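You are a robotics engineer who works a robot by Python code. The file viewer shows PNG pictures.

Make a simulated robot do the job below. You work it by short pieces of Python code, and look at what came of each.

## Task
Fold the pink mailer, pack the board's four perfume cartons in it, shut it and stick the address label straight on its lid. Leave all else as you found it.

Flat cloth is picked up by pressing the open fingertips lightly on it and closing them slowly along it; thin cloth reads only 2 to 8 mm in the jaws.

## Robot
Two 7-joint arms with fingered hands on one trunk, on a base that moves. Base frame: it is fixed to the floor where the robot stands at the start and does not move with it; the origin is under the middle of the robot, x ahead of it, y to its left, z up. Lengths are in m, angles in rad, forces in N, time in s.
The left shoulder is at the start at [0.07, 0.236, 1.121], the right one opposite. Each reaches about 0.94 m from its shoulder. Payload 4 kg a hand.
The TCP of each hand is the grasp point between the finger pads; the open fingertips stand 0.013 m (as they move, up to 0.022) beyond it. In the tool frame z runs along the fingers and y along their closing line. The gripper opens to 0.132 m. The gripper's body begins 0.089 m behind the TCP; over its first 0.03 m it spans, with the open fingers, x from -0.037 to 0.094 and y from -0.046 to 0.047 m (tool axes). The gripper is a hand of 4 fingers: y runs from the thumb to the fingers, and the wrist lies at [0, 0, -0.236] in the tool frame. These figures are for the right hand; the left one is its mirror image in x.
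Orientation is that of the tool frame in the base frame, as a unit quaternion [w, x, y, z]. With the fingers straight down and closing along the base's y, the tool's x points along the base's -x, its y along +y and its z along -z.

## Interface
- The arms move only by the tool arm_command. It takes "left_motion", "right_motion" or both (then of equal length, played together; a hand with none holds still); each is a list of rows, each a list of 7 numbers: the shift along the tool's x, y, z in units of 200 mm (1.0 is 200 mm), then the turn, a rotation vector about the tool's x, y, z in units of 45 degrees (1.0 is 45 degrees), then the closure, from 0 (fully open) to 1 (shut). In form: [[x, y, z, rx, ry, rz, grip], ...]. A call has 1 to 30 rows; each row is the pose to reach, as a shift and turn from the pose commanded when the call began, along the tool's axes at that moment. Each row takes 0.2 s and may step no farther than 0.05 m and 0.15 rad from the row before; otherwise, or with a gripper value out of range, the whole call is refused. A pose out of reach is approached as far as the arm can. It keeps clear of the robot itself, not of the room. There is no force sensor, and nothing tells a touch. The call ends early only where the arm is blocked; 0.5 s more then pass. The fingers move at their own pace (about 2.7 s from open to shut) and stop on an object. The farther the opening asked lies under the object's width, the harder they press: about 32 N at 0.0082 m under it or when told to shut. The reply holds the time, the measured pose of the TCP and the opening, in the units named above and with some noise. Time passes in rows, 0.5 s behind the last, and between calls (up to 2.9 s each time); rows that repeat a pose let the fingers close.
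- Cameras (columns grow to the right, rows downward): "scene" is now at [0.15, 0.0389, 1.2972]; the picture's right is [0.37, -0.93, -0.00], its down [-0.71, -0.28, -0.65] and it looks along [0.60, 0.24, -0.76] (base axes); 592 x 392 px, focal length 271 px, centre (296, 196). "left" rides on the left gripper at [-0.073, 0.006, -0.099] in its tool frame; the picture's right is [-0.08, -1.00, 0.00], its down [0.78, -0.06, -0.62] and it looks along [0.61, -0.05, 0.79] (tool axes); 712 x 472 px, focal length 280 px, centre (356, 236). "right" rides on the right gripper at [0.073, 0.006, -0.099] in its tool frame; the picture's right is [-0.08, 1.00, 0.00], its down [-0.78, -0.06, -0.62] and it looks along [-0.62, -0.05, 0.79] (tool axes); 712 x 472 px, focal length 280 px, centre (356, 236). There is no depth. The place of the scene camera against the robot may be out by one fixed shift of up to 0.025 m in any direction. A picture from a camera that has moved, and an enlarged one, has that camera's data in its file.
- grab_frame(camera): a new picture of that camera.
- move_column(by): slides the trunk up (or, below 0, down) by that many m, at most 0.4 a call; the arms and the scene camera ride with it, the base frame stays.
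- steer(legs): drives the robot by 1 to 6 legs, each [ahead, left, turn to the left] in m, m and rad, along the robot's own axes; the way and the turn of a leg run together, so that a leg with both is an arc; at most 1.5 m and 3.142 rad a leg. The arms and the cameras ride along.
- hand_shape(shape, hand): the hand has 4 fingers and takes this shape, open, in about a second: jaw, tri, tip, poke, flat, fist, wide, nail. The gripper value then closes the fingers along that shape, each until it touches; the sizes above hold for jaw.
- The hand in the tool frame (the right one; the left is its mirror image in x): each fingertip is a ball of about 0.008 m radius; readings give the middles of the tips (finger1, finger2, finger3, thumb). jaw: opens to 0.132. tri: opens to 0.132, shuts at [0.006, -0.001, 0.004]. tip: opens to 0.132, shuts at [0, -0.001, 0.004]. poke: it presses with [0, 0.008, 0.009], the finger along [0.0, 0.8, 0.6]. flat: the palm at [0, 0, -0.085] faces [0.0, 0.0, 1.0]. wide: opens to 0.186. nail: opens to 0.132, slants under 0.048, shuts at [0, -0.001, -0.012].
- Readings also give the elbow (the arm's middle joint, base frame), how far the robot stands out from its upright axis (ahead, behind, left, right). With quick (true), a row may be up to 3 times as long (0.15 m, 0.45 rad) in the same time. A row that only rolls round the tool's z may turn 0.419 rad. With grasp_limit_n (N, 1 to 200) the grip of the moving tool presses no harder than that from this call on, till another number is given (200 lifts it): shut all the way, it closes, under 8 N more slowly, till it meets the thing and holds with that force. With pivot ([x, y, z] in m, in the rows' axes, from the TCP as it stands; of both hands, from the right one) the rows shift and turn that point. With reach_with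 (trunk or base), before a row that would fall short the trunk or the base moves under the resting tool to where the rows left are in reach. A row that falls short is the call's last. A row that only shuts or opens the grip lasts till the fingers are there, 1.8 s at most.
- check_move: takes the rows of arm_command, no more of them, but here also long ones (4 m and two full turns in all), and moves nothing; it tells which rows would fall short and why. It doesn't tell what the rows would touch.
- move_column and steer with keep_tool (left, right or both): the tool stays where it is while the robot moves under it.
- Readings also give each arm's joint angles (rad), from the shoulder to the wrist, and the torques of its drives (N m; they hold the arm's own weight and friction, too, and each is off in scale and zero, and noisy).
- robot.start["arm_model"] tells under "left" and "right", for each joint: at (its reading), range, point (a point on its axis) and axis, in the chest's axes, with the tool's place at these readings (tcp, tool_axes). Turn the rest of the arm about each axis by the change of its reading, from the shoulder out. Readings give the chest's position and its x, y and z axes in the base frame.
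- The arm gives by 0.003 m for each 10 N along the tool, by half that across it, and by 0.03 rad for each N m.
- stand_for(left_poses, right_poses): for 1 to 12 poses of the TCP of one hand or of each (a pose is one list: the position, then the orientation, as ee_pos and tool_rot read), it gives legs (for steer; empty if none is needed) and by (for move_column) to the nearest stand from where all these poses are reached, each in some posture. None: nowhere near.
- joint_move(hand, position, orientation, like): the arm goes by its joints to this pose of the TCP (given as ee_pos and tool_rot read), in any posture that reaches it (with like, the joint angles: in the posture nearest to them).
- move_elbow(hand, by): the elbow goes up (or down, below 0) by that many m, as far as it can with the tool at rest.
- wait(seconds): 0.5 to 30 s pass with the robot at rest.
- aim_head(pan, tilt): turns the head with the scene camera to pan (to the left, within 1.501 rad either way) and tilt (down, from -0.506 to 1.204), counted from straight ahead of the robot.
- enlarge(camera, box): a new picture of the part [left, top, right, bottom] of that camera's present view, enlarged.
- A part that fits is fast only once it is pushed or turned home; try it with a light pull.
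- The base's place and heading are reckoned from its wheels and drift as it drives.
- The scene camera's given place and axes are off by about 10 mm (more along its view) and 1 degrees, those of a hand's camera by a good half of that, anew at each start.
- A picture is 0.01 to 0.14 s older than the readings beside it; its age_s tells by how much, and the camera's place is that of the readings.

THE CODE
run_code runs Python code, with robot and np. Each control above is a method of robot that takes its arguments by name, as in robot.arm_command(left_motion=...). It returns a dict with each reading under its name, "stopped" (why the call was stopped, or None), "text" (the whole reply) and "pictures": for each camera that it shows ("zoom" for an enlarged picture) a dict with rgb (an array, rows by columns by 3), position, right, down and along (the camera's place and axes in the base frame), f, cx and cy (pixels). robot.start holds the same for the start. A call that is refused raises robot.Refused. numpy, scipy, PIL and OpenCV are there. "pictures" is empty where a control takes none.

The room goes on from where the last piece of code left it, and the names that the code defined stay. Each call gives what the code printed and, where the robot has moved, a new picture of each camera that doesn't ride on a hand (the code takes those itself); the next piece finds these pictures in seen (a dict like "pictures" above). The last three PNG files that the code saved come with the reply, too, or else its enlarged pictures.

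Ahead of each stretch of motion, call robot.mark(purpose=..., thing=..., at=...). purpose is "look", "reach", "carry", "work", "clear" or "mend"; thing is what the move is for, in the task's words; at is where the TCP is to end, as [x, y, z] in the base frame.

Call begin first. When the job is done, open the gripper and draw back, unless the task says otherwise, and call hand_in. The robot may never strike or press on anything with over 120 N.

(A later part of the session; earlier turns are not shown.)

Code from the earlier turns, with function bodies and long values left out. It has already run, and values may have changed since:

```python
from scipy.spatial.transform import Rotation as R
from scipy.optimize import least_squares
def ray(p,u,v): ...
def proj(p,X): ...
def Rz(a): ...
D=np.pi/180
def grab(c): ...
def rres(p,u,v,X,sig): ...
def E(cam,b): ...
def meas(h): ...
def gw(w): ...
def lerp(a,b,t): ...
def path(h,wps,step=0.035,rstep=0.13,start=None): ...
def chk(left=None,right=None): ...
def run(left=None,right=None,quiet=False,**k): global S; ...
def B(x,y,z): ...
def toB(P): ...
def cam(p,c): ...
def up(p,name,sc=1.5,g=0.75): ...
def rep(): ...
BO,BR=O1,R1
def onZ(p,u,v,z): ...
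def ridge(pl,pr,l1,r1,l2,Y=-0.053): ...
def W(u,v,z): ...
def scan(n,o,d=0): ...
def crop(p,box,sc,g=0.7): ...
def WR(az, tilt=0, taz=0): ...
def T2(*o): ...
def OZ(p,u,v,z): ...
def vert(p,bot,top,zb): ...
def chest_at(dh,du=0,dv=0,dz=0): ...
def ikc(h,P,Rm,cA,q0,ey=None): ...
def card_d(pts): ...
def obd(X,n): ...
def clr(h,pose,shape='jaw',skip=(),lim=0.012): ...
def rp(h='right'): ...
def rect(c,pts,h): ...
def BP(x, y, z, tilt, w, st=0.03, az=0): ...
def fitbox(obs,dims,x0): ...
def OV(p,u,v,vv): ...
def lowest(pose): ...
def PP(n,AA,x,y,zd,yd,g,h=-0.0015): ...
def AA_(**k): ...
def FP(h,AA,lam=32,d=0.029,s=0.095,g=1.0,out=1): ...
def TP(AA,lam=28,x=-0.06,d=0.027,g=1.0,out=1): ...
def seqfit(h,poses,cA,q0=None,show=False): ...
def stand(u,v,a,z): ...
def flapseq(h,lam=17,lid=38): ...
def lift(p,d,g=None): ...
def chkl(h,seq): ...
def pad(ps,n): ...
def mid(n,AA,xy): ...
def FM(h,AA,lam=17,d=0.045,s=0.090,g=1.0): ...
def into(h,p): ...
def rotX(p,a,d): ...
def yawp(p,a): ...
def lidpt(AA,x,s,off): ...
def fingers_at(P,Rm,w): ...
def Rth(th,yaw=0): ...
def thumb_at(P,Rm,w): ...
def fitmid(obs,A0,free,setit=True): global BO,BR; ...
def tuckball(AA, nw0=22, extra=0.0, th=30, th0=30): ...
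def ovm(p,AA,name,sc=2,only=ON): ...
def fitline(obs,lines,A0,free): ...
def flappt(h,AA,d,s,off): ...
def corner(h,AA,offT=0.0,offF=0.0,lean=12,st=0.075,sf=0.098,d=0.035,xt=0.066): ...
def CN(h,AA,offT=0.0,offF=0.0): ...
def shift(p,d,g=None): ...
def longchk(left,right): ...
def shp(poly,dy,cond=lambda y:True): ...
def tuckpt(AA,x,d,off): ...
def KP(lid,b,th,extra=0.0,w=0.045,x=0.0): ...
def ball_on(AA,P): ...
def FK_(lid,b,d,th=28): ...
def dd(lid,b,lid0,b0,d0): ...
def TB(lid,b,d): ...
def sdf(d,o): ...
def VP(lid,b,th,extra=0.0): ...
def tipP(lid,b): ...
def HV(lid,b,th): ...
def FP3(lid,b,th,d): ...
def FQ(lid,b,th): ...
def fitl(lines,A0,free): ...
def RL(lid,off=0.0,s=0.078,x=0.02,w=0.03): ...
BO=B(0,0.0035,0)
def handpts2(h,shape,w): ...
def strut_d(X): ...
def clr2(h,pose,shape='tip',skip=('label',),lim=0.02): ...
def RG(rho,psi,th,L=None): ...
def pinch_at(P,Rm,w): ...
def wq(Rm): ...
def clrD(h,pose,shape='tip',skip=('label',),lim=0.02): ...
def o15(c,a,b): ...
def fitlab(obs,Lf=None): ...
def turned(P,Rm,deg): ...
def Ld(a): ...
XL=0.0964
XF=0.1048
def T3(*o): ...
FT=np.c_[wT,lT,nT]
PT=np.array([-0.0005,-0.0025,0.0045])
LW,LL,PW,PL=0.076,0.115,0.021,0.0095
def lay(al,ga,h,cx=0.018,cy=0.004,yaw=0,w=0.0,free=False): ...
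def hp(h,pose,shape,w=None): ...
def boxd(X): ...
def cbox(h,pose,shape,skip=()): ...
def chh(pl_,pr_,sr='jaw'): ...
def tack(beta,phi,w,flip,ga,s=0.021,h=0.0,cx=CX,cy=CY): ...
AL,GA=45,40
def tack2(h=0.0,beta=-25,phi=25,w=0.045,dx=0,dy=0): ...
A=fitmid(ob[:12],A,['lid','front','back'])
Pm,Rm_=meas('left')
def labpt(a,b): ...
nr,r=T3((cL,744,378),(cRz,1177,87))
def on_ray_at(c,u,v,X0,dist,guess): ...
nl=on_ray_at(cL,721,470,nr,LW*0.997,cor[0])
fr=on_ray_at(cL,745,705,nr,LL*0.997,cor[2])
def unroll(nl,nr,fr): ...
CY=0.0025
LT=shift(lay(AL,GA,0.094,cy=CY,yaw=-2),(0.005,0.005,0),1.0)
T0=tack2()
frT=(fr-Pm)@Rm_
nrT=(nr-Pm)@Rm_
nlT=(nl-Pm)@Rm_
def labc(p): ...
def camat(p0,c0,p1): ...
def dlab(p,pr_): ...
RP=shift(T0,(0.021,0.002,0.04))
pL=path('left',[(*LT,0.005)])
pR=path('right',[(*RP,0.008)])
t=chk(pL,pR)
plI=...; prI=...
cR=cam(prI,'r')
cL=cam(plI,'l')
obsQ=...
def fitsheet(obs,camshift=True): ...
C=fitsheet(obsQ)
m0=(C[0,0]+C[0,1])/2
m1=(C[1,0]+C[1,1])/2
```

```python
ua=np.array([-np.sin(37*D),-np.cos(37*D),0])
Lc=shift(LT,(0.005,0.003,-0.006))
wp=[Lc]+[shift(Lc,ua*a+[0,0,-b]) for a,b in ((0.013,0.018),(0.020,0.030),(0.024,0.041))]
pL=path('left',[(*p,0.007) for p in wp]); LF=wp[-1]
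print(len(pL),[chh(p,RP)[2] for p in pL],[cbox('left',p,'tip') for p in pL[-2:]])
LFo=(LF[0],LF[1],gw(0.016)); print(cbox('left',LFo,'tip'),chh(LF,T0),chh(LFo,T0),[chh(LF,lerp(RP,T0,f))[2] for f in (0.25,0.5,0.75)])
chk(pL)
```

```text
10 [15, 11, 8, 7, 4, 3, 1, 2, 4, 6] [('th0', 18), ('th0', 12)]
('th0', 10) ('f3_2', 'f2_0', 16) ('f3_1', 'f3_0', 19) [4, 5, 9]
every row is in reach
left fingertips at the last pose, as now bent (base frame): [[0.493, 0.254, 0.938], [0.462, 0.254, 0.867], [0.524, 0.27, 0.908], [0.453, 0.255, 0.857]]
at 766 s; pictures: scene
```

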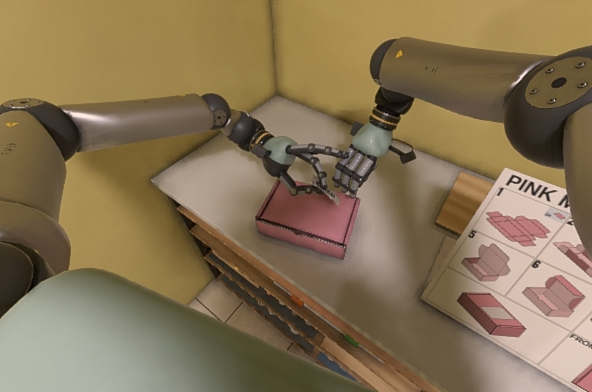

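```python
RP2=shift(T0,(0.012,0.008,0.016))
rw=[shift(RP,(0.003,0.006,-0.006)),shift(T0,(0.02,0.011,0.024)),RP2]
pR=[lerp(RP,rw[0],f) for f in (0.5,1)]+[lerp(rw[0],rw[1],f) for f in (0.25,0.5,0.75,1)]+[lerp(rw[1],rw[2],f) for f in (0.25,0.5,0.75,1)]
print([chh(a,b)[2] for a,b in zip(pL,pR)],[cbox('right',p,'jaw') for p in pR[-3:]])
t=chk(pL,pR)
if 'every row' in t and min(chh(a,b)[2] for a,b in zip(pL,pR))>=9:
    run(pL,pR)
    prJ=grab('right'); plJ=grab('left'); up(prJ,'r.png',2); up(plJ,'l.png',2)
    zsJ=E('scene',[240,130,400,265]); up(zsJ,'a.png',2)
```

```text
[19, 19, 19, 20, 20, 20, 18, 16, 14, 12] [('th2', 18), ('th2', 17), ('f2_2', 16)]
every row is in reach
left fingertips at the last pose, as now bent (base frame): [[0.493, 0.254, 0.938], [0.462, 0.254, 0.867], [0.524, 0.27, 0.908], [0.453, 0.255, 0.857]]
right fingertips at the last pose, as now bent (base frame): [[0.55, 0.247, 0.838], [0.546, 0.27, 0.838], [0.541, 0.292, 0.837], [0.602, 0.283, 0.814]]
t 768.7 chest [0.1636, -0.1337, 1.1387]
left box [ 0.0136 -0.0266  0.1088] err(box)mm [-1.5  0.8 -3. ] rot [-0.    -0.001 -0.001] w 0.0001 elb uvz [0.237 0.372 1.07 ]
   q [1.278, 0.984, -1.691, 1.541, -0.572, 1.19, 1.312] tq [16.33, 3.89, 9.27, 1.17, 0.84, 0.91, -0.11]
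right box [0.0742 0.075  0.0769] err(box)mm [ 2.6 -0.2 -1.2] rot [-0.003 -0.001 -0.001] w 0.044 elb uvz [ 0.504 -0.194  1.178]
   q [1.766, -0.325, -2.499, 0.668, -0.923, 1.297, 0.073] tq [24.11, 1.35, 2.18, -4.57, -0.08, 0.47, 0.3]
at 769 s; pictures: scene, r.png, l.png, a.png
```

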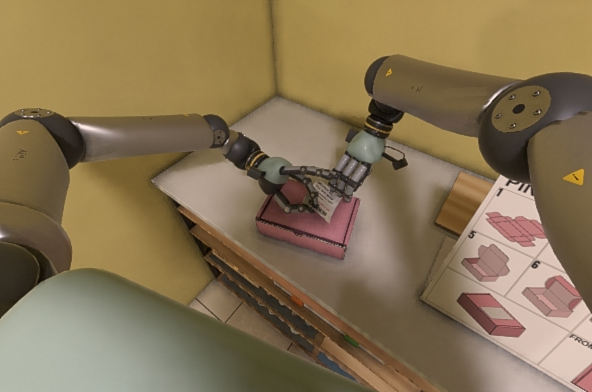

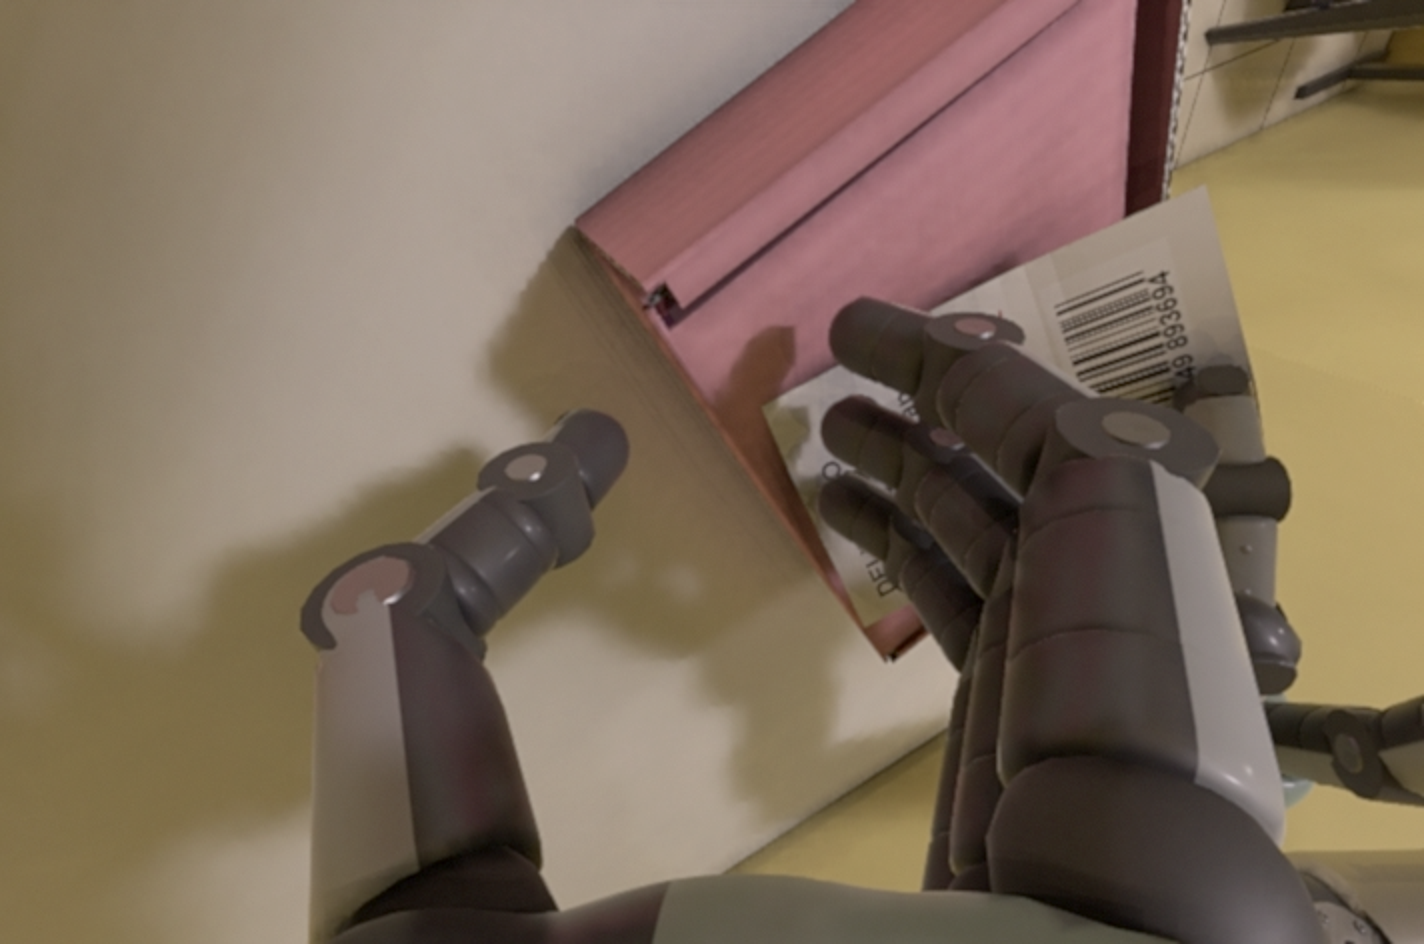

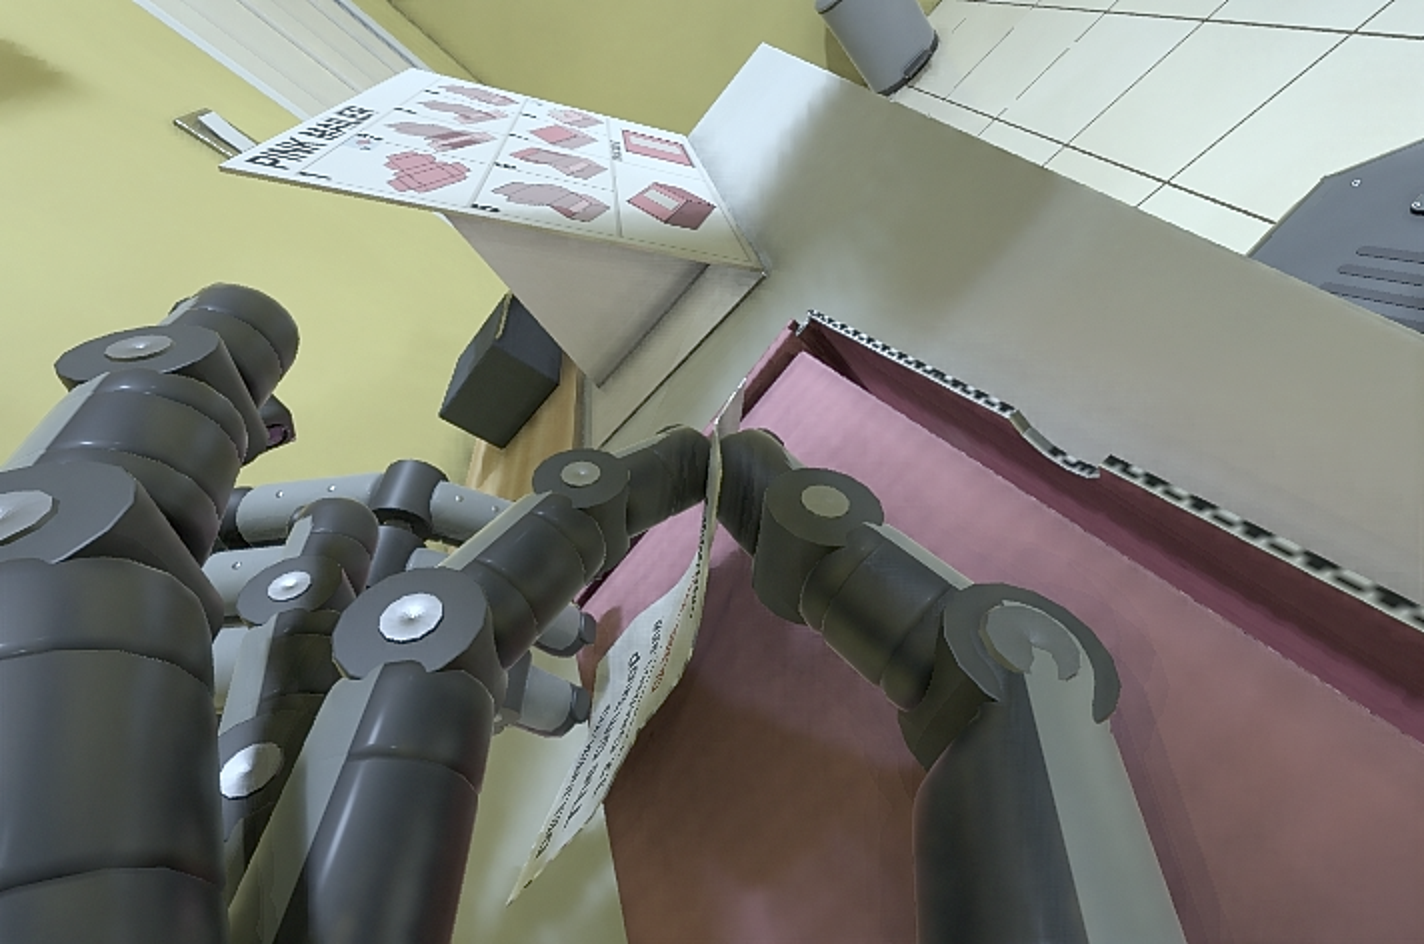

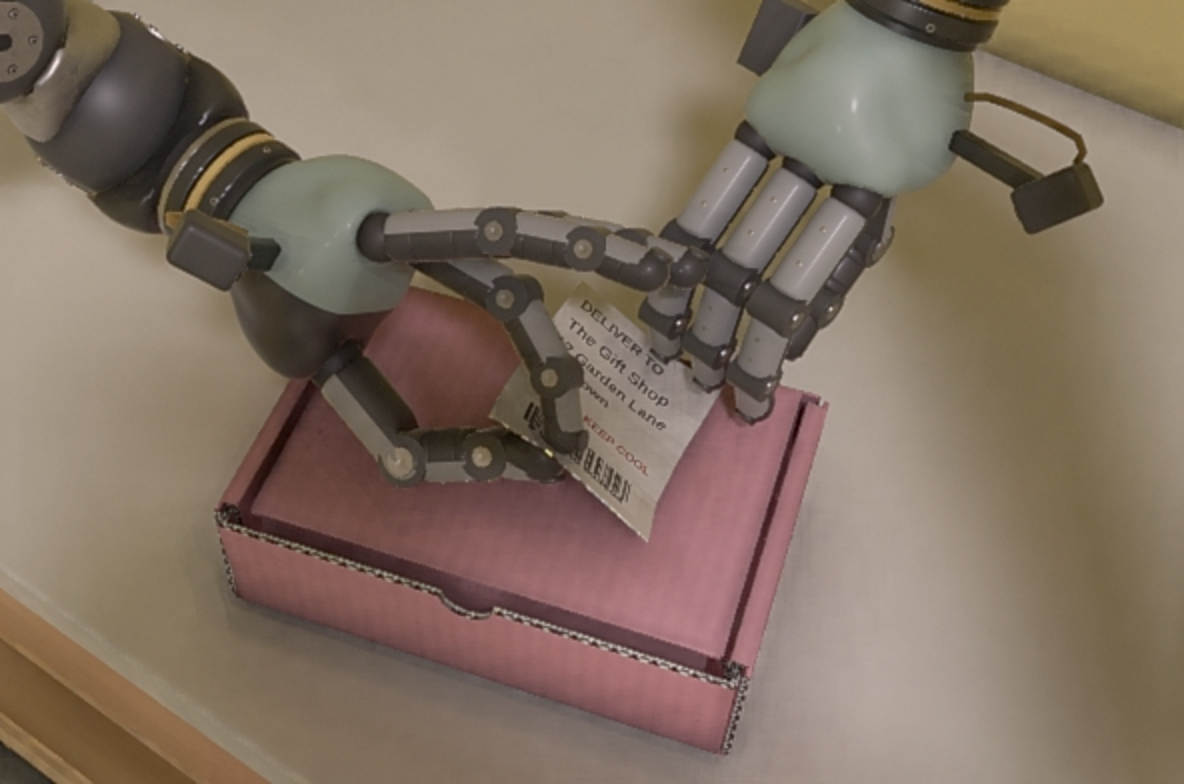

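```python
cR=cam(prJ,'r'); cL=cam(plJ,'l'); cS=cam(zsJ,'s')
def onz(c,u,v,z):
    o,d=ray(c,u/2,v/2); return o+d*((BO[2]+z-o[2])/d[2])
print('hinge check',toB(onz(cR,668,327,0.0615)).round(4),toB(onz(cR,888,660,0.0615)).round(4), toB(onz(cR,720,425,0.0615)).round(4))
frw=onz(cR,762,404,0.0628); print('fr',toB(frw).round(4),proj(cL,frw)*2)
flw,r=T3((cR,866,628),(cL,507,906)); print('fl',toB(flw).round(4),r,np.linalg.norm(flw-frw))
nrw,r=T3((cR,1203,187),(cL,746,378)); print('nr',toB(nrw).round(4),r,np.linalg.norm(nrw-frw))
for u,v in ((800,384),(840,363),(930,310),(1030,263)): print([toB(onz(cR,u,v,z)).round(4).tolist() for z in (0.0628,0.068)])
zrJ=E('right',[360,150,520,330]); up(zrJ,'a.png',2); zlJ=E('left',[240,270,380,470]); up(zlJ,'b.png',2)
```

```text
hinge check [0.0991 0.0704 0.0615] [-0.1013  0.0702  0.0615] [0.0689 0.0731 0.0615]
fr [0.0671 0.0615 0.0628] [[596.5132 664.2406]]
fl [-0.0019  0.0739  0.0919] [0.0002, 0.0002] 0.07583904827007547
nr [ 0.061  -0.046   0.0897] [0.0015, 0.0015] 0.11095692266309132
[[0.0646, 0.0505, 0.0628], [0.0692, 0.052, 0.068]]
[[0.062, 0.0386, 0.0628], [0.0666, 0.0408, 0.068]]
[[0.0574, 0.0104, 0.0628], [0.0623, 0.0139, 0.068]]
[[0.0484, -0.0221, 0.0628], [0.0538, -0.0171, 0.068]]
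at 769 s; pictures: a.png, b.png
```

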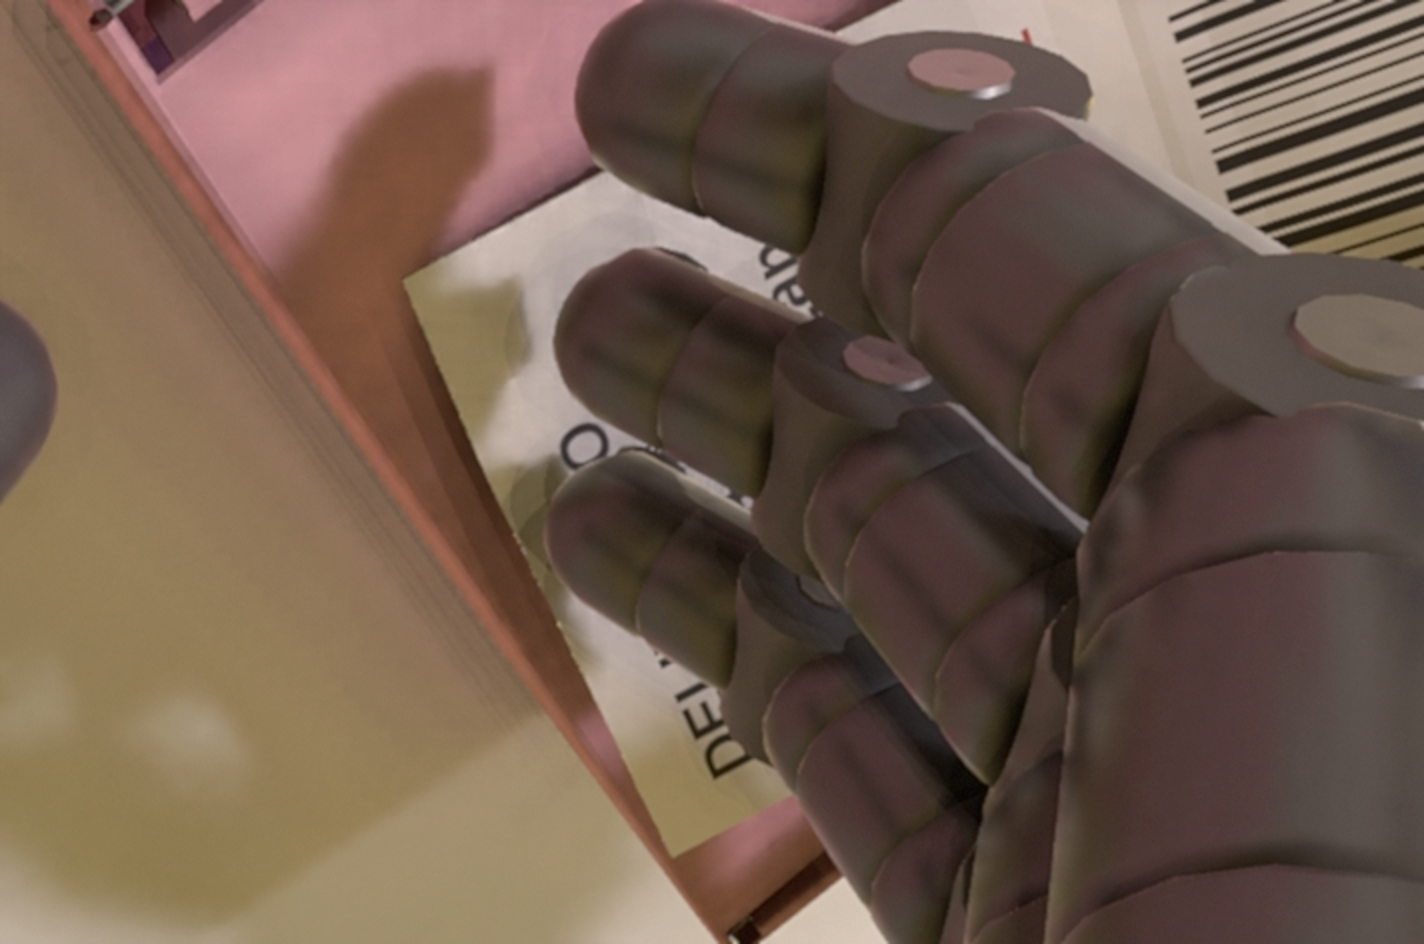

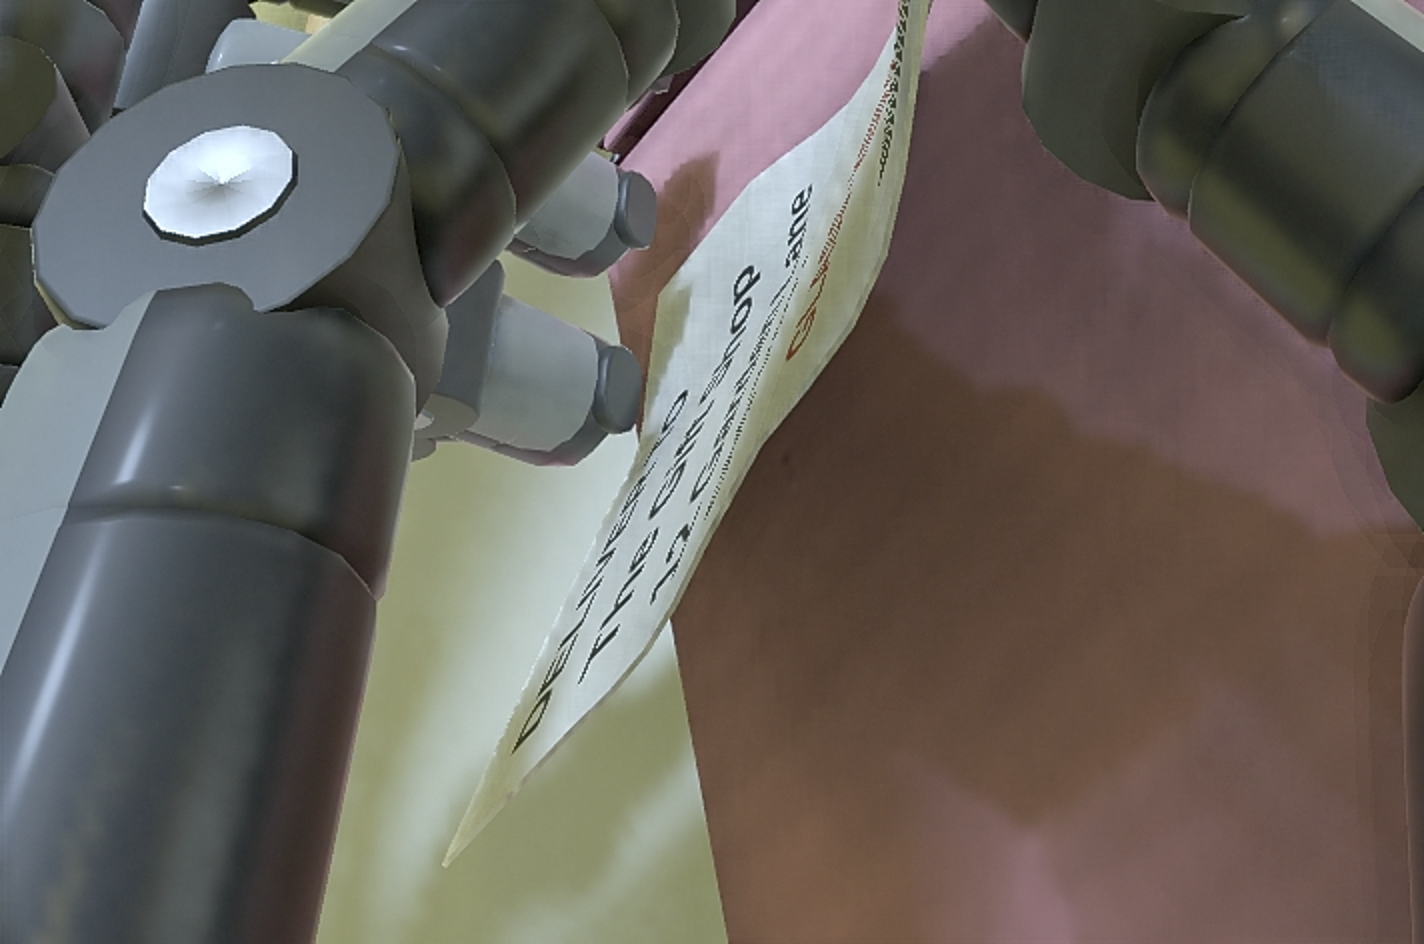

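```python
def yawpin(p,deg,d=(0,0,0)):
    c=p[0]+p[1]@PT; M=Rz(deg*D); return (c+M@(p[0]-c)+BR@np.array(d),M@p[1],p[2])
LF2=yawpin(LF,4); RP3=shift(T0,(-0.002,0.0,0.006))
pL=[lerp(LF,LF2,f) for f in (0.4,0.8,1,1,1)]; pR=[lerp(RP2,shift(T0,(0.0,0.001,0.012)),f) for f in (0.34,0.67,1)]+[lerp(shift(T0,(0.0,0.001,0.012)),RP3,f) for f in (0.5,1)]
print([chh(a,b)[2] for a,b in zip(pL,pR)],cbox('right',RP3,'jaw',('f1_2','f2_2','f3_2')),cbox('left',LF2,'tip'))
t=chk(pL,pR)
if 'every row' in t:
    run(pL,pR); rep()
    prK=grab('right'); plK=grab('left'); up(prK,'r.png',2); up(plK,'l.png',2)
    zsK=E('scene',[270,160,380,250]); up(zsK,'a.png',2)
```

```text
[10, 8, 7, 9, 11] ('th2', 9) ('th0', 12)
every row is in reach
left fingertips at the last pose, as now bent (base frame): [[0.492, 0.256, 0.938], [0.462, 0.254, 0.867], [0.523, 0.275, 0.908], [0.453, 0.254, 0.857]]
right fingertips at the last pose, as now bent (base frame): [[0.535, 0.253, 0.828], [0.531, 0.276, 0.828], [0.526, 0.298, 0.827], [0.587, 0.289, 0.804]]
t 770.1 chest [0.1635, -0.1338, 1.1387]
left box [ 0.0135 -0.0268  0.1092] err(box)mm [-1.4  0.8 -2.6] rot [ 0.002 -0.002  0.004] w 0.0001 elb uvz [0.214 0.378 1.064]
   q [1.206, 1.042, -1.614, 1.607, -0.52, 1.112, 1.374] tq [15.3, 3.77, 9.21, 1.61, 0.88, 1.14, -0.07]
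right box [0.0592 0.0673 0.0678] err(box)mm [ 1.6  0.2 -0.3] rot [-0.003  0.001  0.001] w 0.044 elb uvz [ 0.497 -0.188  1.169]
   q [1.745, -0.344, -2.48, 0.661, -0.925, 1.271, 0.091] tq [23.0, 1.39, 2.41, -4.01, -0.06, 0.23, 0.19]
L [[0.0367, -0.0006, 0.1817], [0.0195, -0.0264, 0.1113], [0.0413, 0.0343, 0.1534], [0.0139, -0.0335, 0.1019]]
R [[0.0676, 0.0297, 0.0756], [0.0467, 0.0409, 0.0761], [0.0253, 0.0496, 0.0765], [0.0706, 0.0919, 0.0514]]
FR (array([ 1.6,  3.2, 10.5]), array([-1.5, -0.8, -3.1, -1.7,  0.3,  0.6, -0.2])) FL (array([-4.5, -1.1,  4. ]), array([-2.1, -0.2,  0.1, -0.4,  0.5,  0.2,  0.1]))
at 770 s; pictures: scene, r.png, l.png, a.png
```

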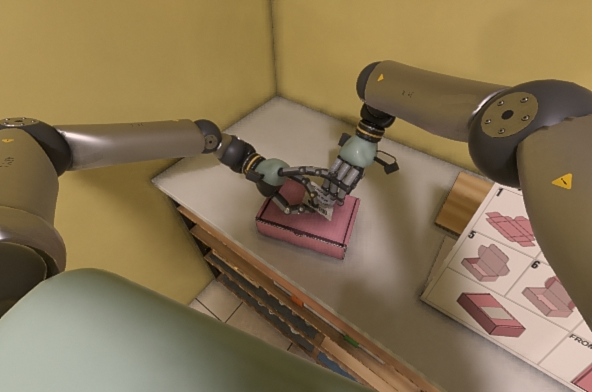

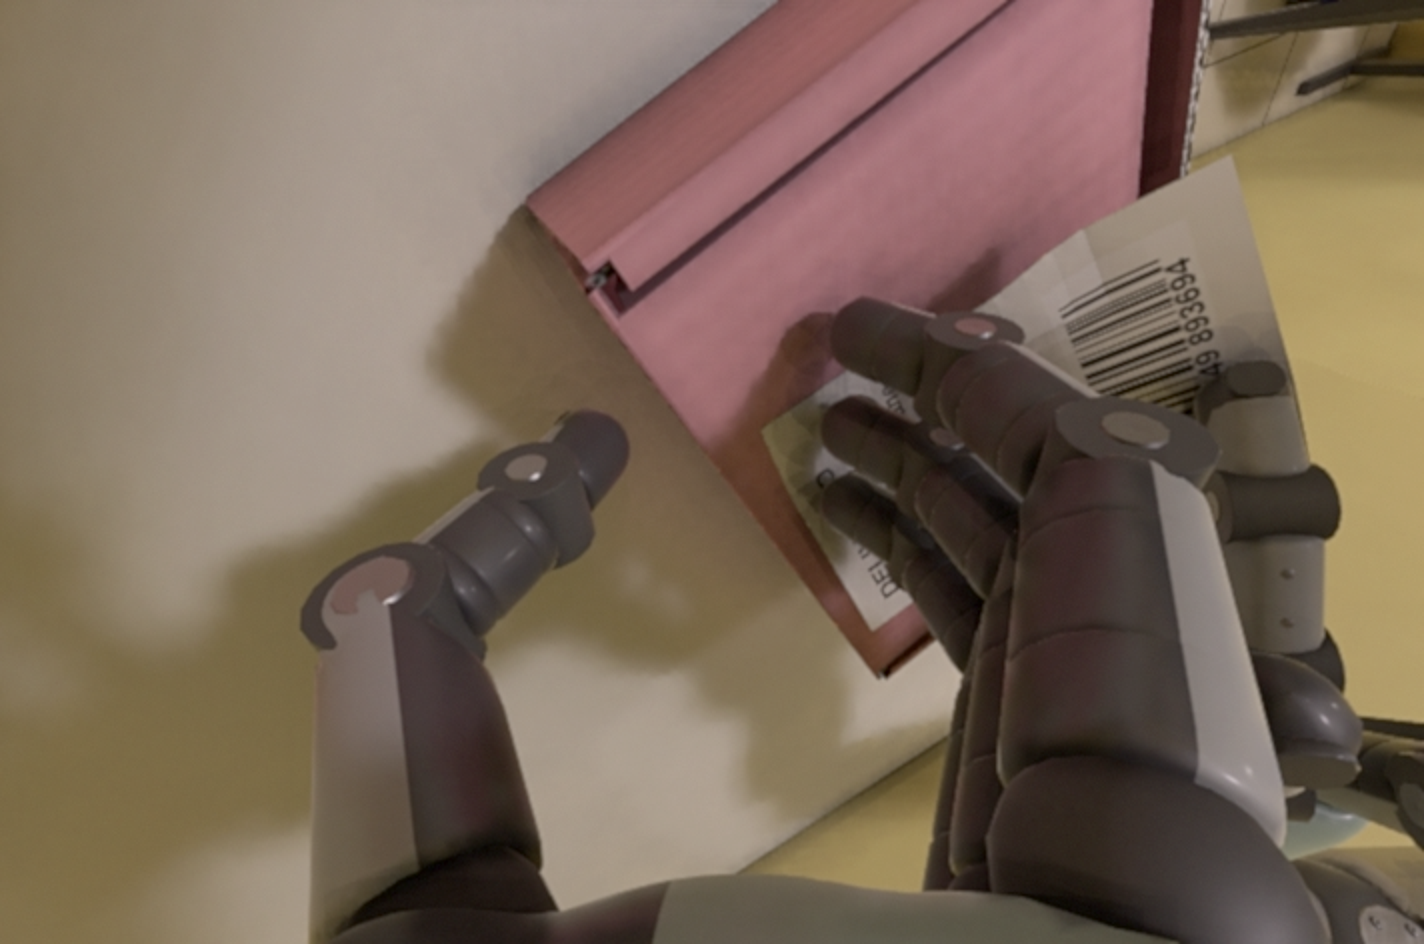

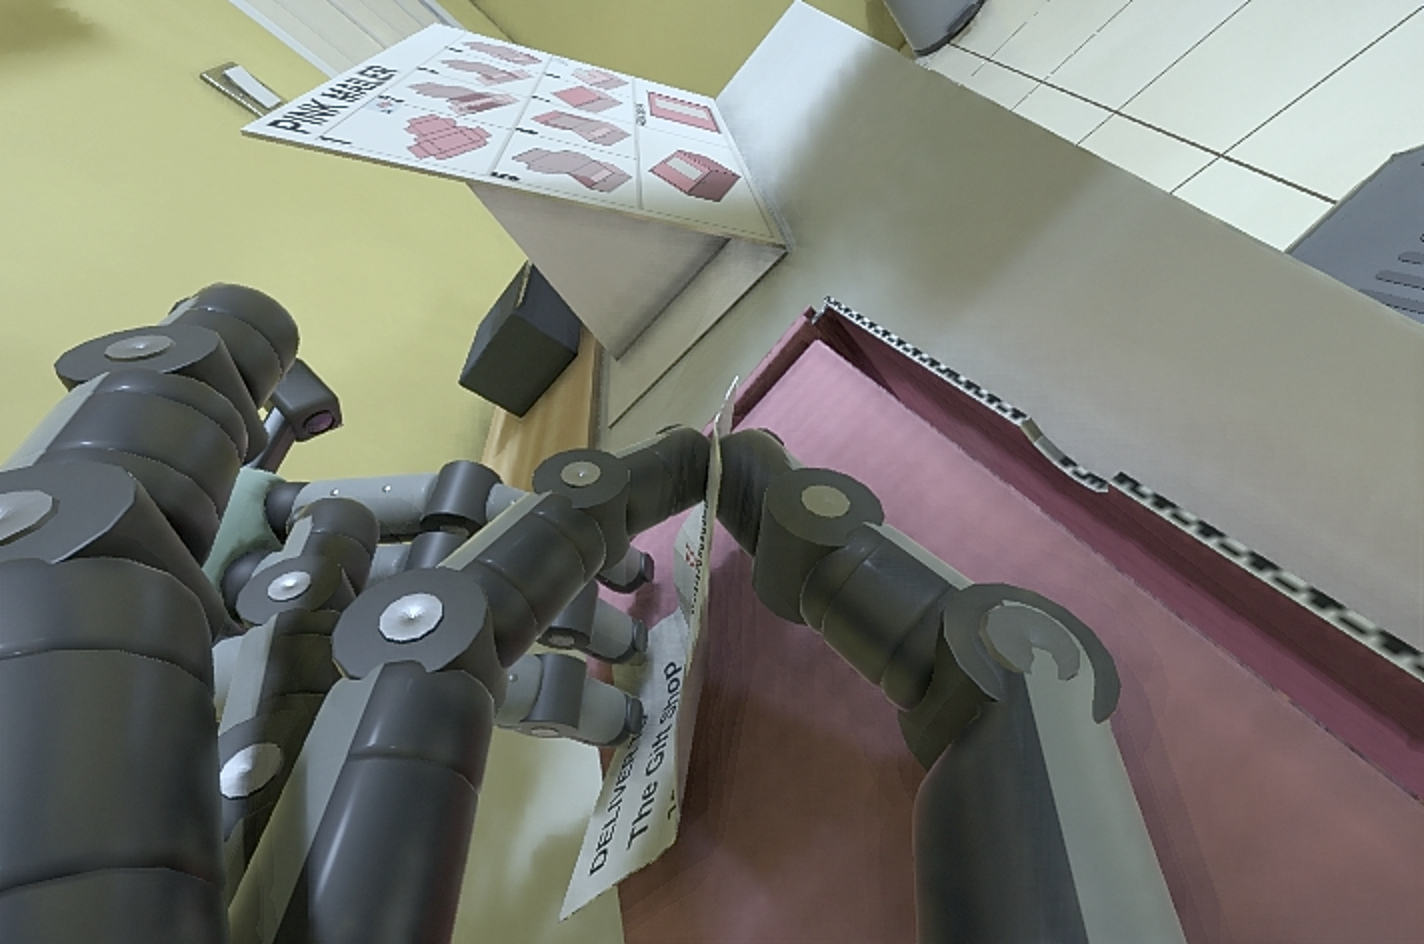

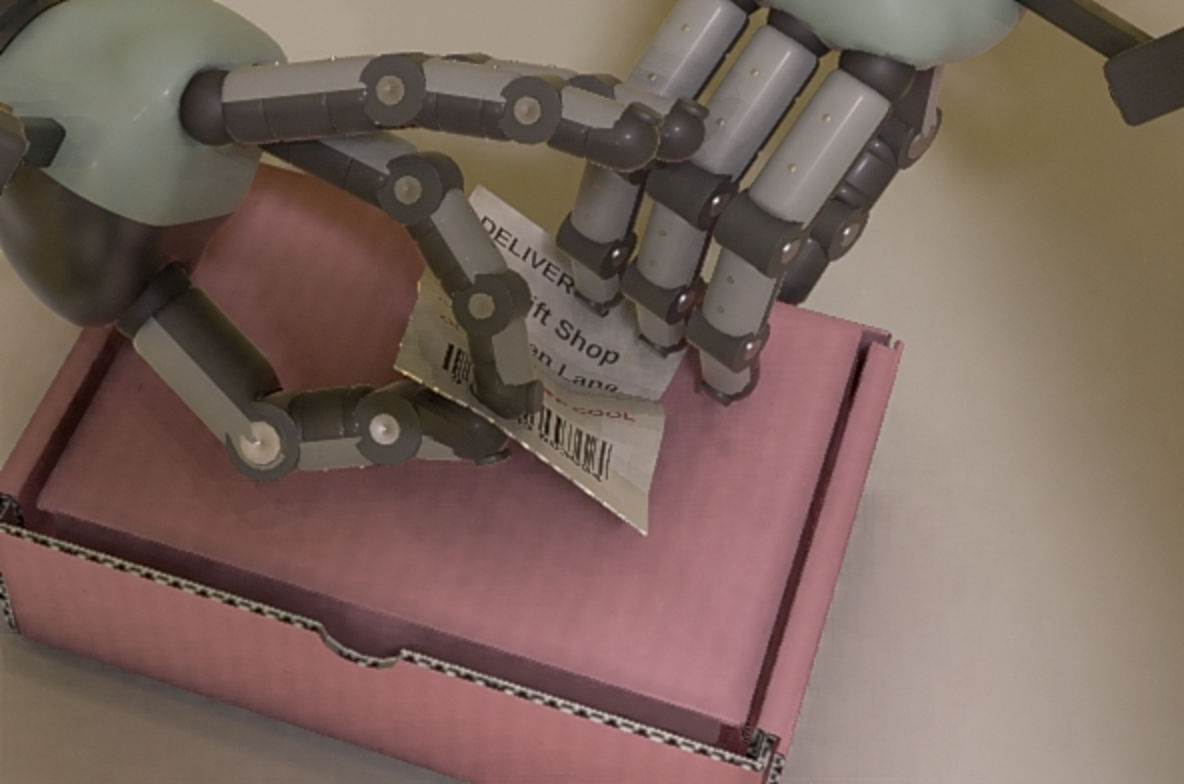

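```python
cR=cam(prK,'r'); cL=cam(plK,'l')
zrK=E('right',[340,140,520,345]); up(zrK,'a.png',2)
print('hinge',toB(onz(cR,617,320,0.0615)).round(4),toB(onz(cR,880,678,0.0615)).round(4), toB(onz(cR,700,440,0.0615)).round(4),'front',toB(onz(cR,1150,20,0.0615)).round(4),toB(onz(cR,1140,190,0.0615)).round(4),'side',toB(onz(cR,640,297,0.0615)).round(4),toB(onz(cR,1000,10,0.0615)).round(4))
frw=onz(cR,761,431,0.063); print('fr',toB(frw).round(4))
flw,r=T3((cR,873,630),(cL,562,920)); print('fl',toB(flw).round(4),r,np.linalg.norm(flw-frw))
for u,v in ((800,404),(848,371),(985,301)): print([toB(onz(cR,u,v,z)).round(4).tolist() for z in (0.063,0.066,0.069)])
```

```text
hinge [0.0973 0.0704 0.0615] [-0.1015  0.0703  0.0615] [0.0626 0.0713 0.0615] front [ 0.0779 -0.0567  0.0615] [ 0.0388 -0.0576  0.0615] side [0.0981 0.0645 0.0615] [ 0.0995 -0.0196  0.0615]
fr [0.0547 0.0586 0.063 ]
fl [-0.014   0.0647  0.0849] [0.0001, 0.0001] 0.07227864230655333
[[0.0538, 0.0474, 0.063], [0.0566, 0.0483, 0.066], [0.0594, 0.0491, 0.069]]
[[0.0528, 0.0335, 0.063], [0.0556, 0.0347, 0.066], [0.0584, 0.036, 0.069]]
[[0.043, -0.0063, 0.063], [0.0461, -0.0038, 0.066], [0.0492, -0.0013, 0.069]]
at 770 s; pictures: a.png
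```

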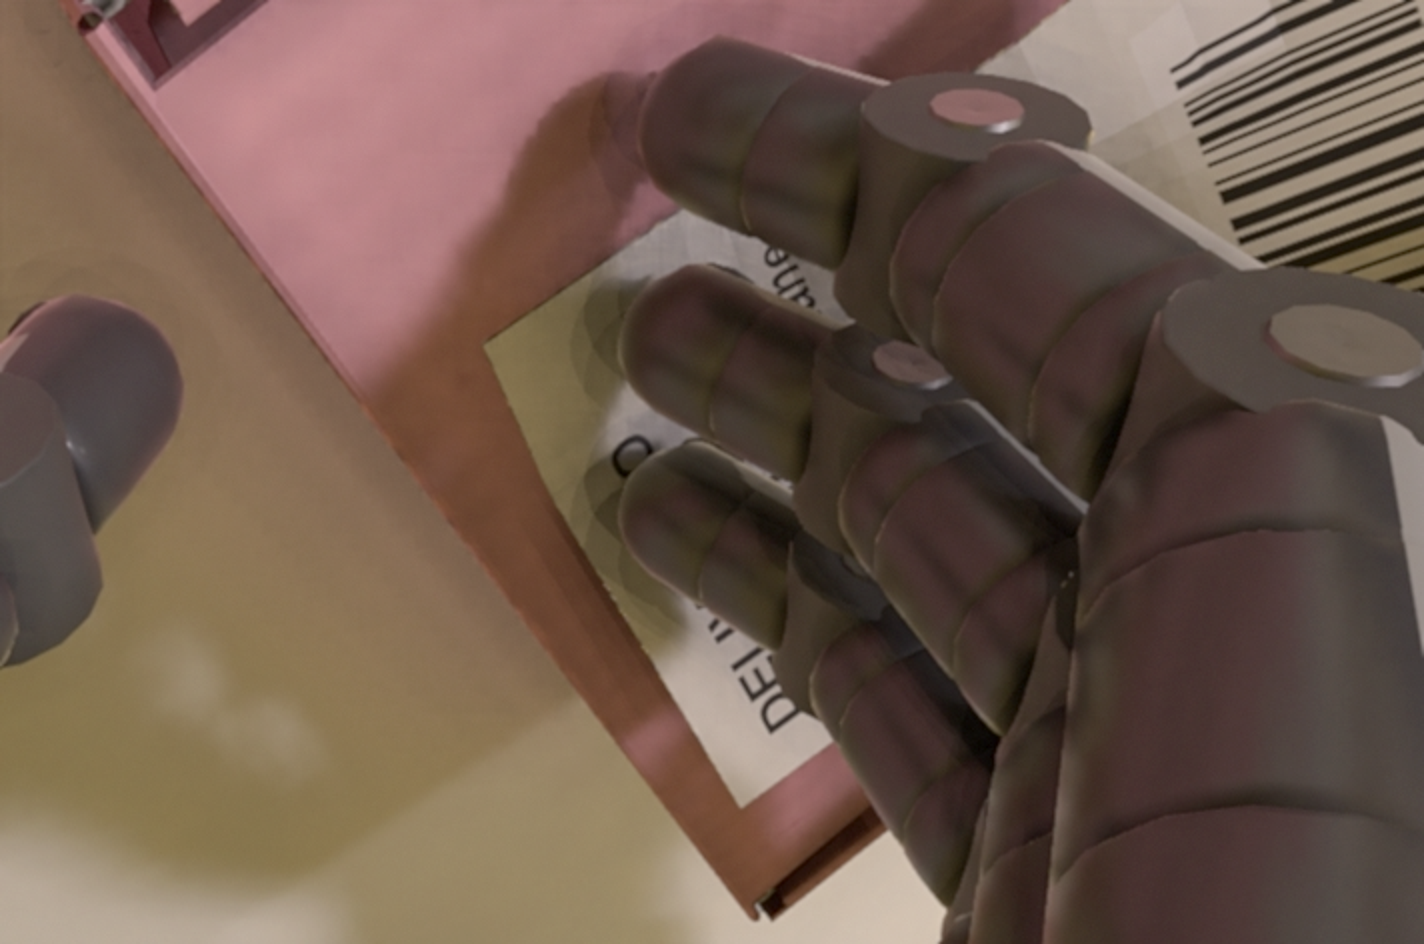

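```python
zsK2=E('scene',[312,178,366,222]); up(zsK2,'a.png',2)
zlK=E('left',[260,240,380,470]); up(zlK,'b.png',2)
```

```text
at 770 s; pictures: a.png, b.png
```

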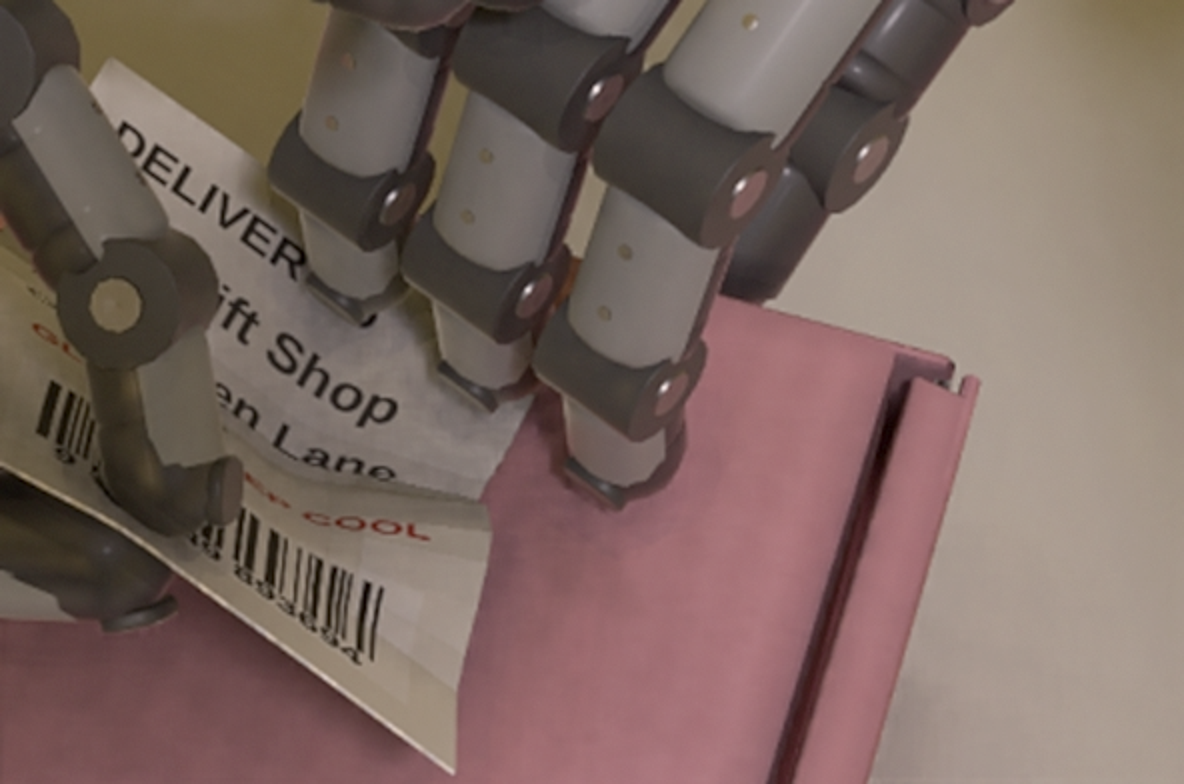

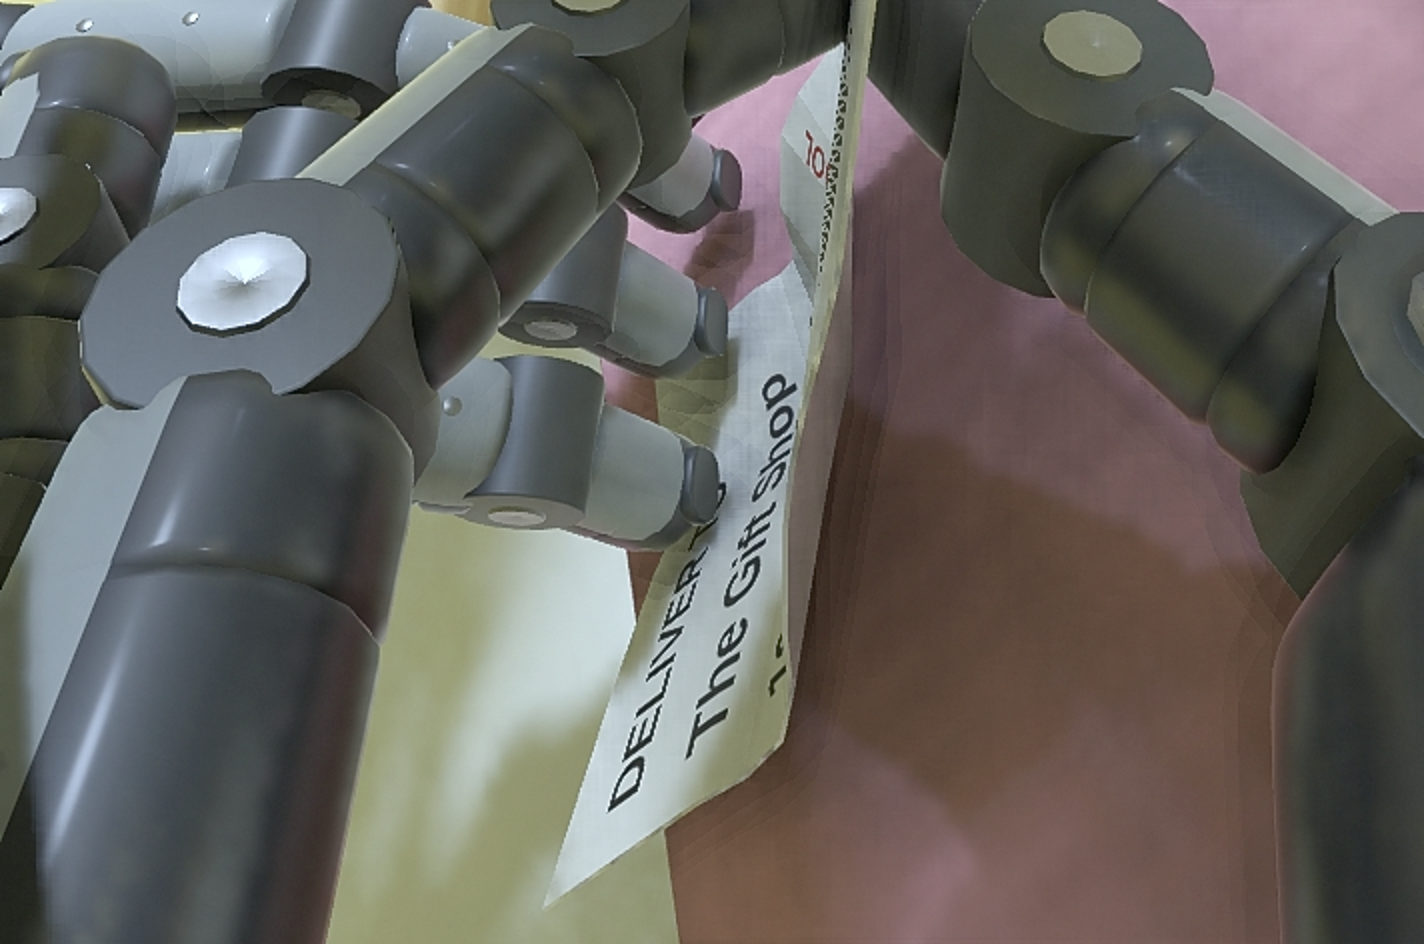

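```python
cS=cam(zsK2,'s'); cLz=cam(zlK,'l')
def dirn(c,a,b,za=0.063,zb=0.063):
    P1,P2=toB(onz(c,*a,za)),toB(onz(c,*b,zb)); d=P2-P1; return P1.round(4),P2.round(4),round(np.arctan2(d[1],d[0])/D,1)
print('lid right edge',dirn(cS,(893,360),(770,780),0.0615,0.061))
print('lid back edge',dirn(cS,(725,296),(893,343),0.0615,0.0615))
for zb in (0.063,0.066): print('label right edge',dirn(cS,(535,393),(497,465),0.063,zb),dirn(cS,(535,393),(482,495),0.063,zb))
print('left cam right edge',dirn(cLz,(730,307),(770,282)),dirn(cLz,(730,307),(793,262)))
print('left cam far edge',dirn(cLz,(655,385),(660,425)), 'hinge',dirn(cLz,(602,370),(678,940),0.0615,0.0615))
print('fl',[toB(T3((cS,110,58),(cLz,544,908))[0]).round(4)], 'nr',toB(T3((cS,453,774),(cR,1231,156))[0]).round(4))
```

```text
lid right edge (array([0.1062, 0.0712, 0.0615]), array([ 0.1068, -0.0026,  0.061 ]), np.float64(-89.6))
lid back edge (array([0.0818, 0.0746, 0.0615]), array([0.1055, 0.0742, 0.0615]), np.float64(-1.1))
label right edge (array([0.0618, 0.0476, 0.063 ]), array([0.0603, 0.0337, 0.063 ]), np.float64(-96.2)) (array([0.0618, 0.0476, 0.063 ]), array([0.0597, 0.0281, 0.063 ]), np.float64(-95.9))
label right edge (array([0.0618, 0.0476, 0.063 ]), array([0.0606, 0.0314, 0.066 ]), np.float64(-93.9)) (array([0.0618, 0.0476, 0.063 ]), array([0.0601, 0.0257, 0.066 ]), np.float64(-94.2))
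left cam right edge (array([0.0551, 0.0387, 0.063 ]), array([0.0523, 0.0296, 0.063 ]), np.float64(-107.4)) (array([0.0551, 0.0387, 0.063 ]), array([0.0515, 0.0241, 0.063 ]), np.float64(-103.8))
left cam far edge (array([0.0556, 0.0587, 0.063 ]), array([0.0482, 0.0592, 0.063 ]), np.float64(175.8)) hinge (array([0.0705, 0.0727, 0.0615]), array([-0.0139,  0.0737,  0.0615]), np.float64(179.3))
fl [array([-0.0092,  0.0753,  0.0776])] nr [ 0.0691 -0.036   0.0934]
at 770 s; pictures: none, as the robot has not moved
```

```python
def yawabout(p,deg,c,d=(0,0,0)):
    M=Rz(deg*D); return (c+M@(p[0]-c)+BR@np.array(d),M@p[1],p[2])
LF3=yawabout(LF2,4.5,B(0.027,0.05,0.065),(-0.001,-0.0015,0))
print(chh(LF3,RP3),cbox('left',LF3,'tip'),cbox('left',(LF3[0],LF3[1],gw(0.016)),'tip'))
run([lerp(LF2,LF3,f) for f in (0.34,0.67,1)])
prL2=grab('right'); plL2=grab('left'); up(prL2,'r.png',2)
zsL=E('scene',[312,178,366,222]); up(zsL,'a.png',2); zlL=E('left',[260,240,380,470]); up(zlL,'b.png',2)
```

```text
('f3_2', 'f2_0', 11) ('th0', 12) ('th0', 10)
t 771.2 chest [0.1633, -0.1339, 1.1387]
left box [ 0.02   -0.03    0.1121] err(box)mm [-0.1 -0.2  0.3] rot [ 0.    -0.002 -0.004] w 0.0001 elb uvz [0.197 0.381 1.058]
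   q [1.126, 1.091, -1.541, 1.686, -0.445, 1.021, 1.45] tq [14.19, 5.26, 9.24, 2.16, 1.15, 1.13, -0.02]
right box [0.0592 0.0673 0.068 ] err(box)mm [ 1.6  0.2 -0.1] rot [-0.003  0.001  0.001] w 0.044 elb uvz [ 0.497 -0.188  1.169]
   q [1.745, -0.344, -2.48, 0.661, -0.925, 1.271, 0.091] tq [23.81, 1.63, 2.83, -4.19, -0.12, 0.4, 0.23]
at 771 s; pictures: scene, r.png, a.png, b.png
```

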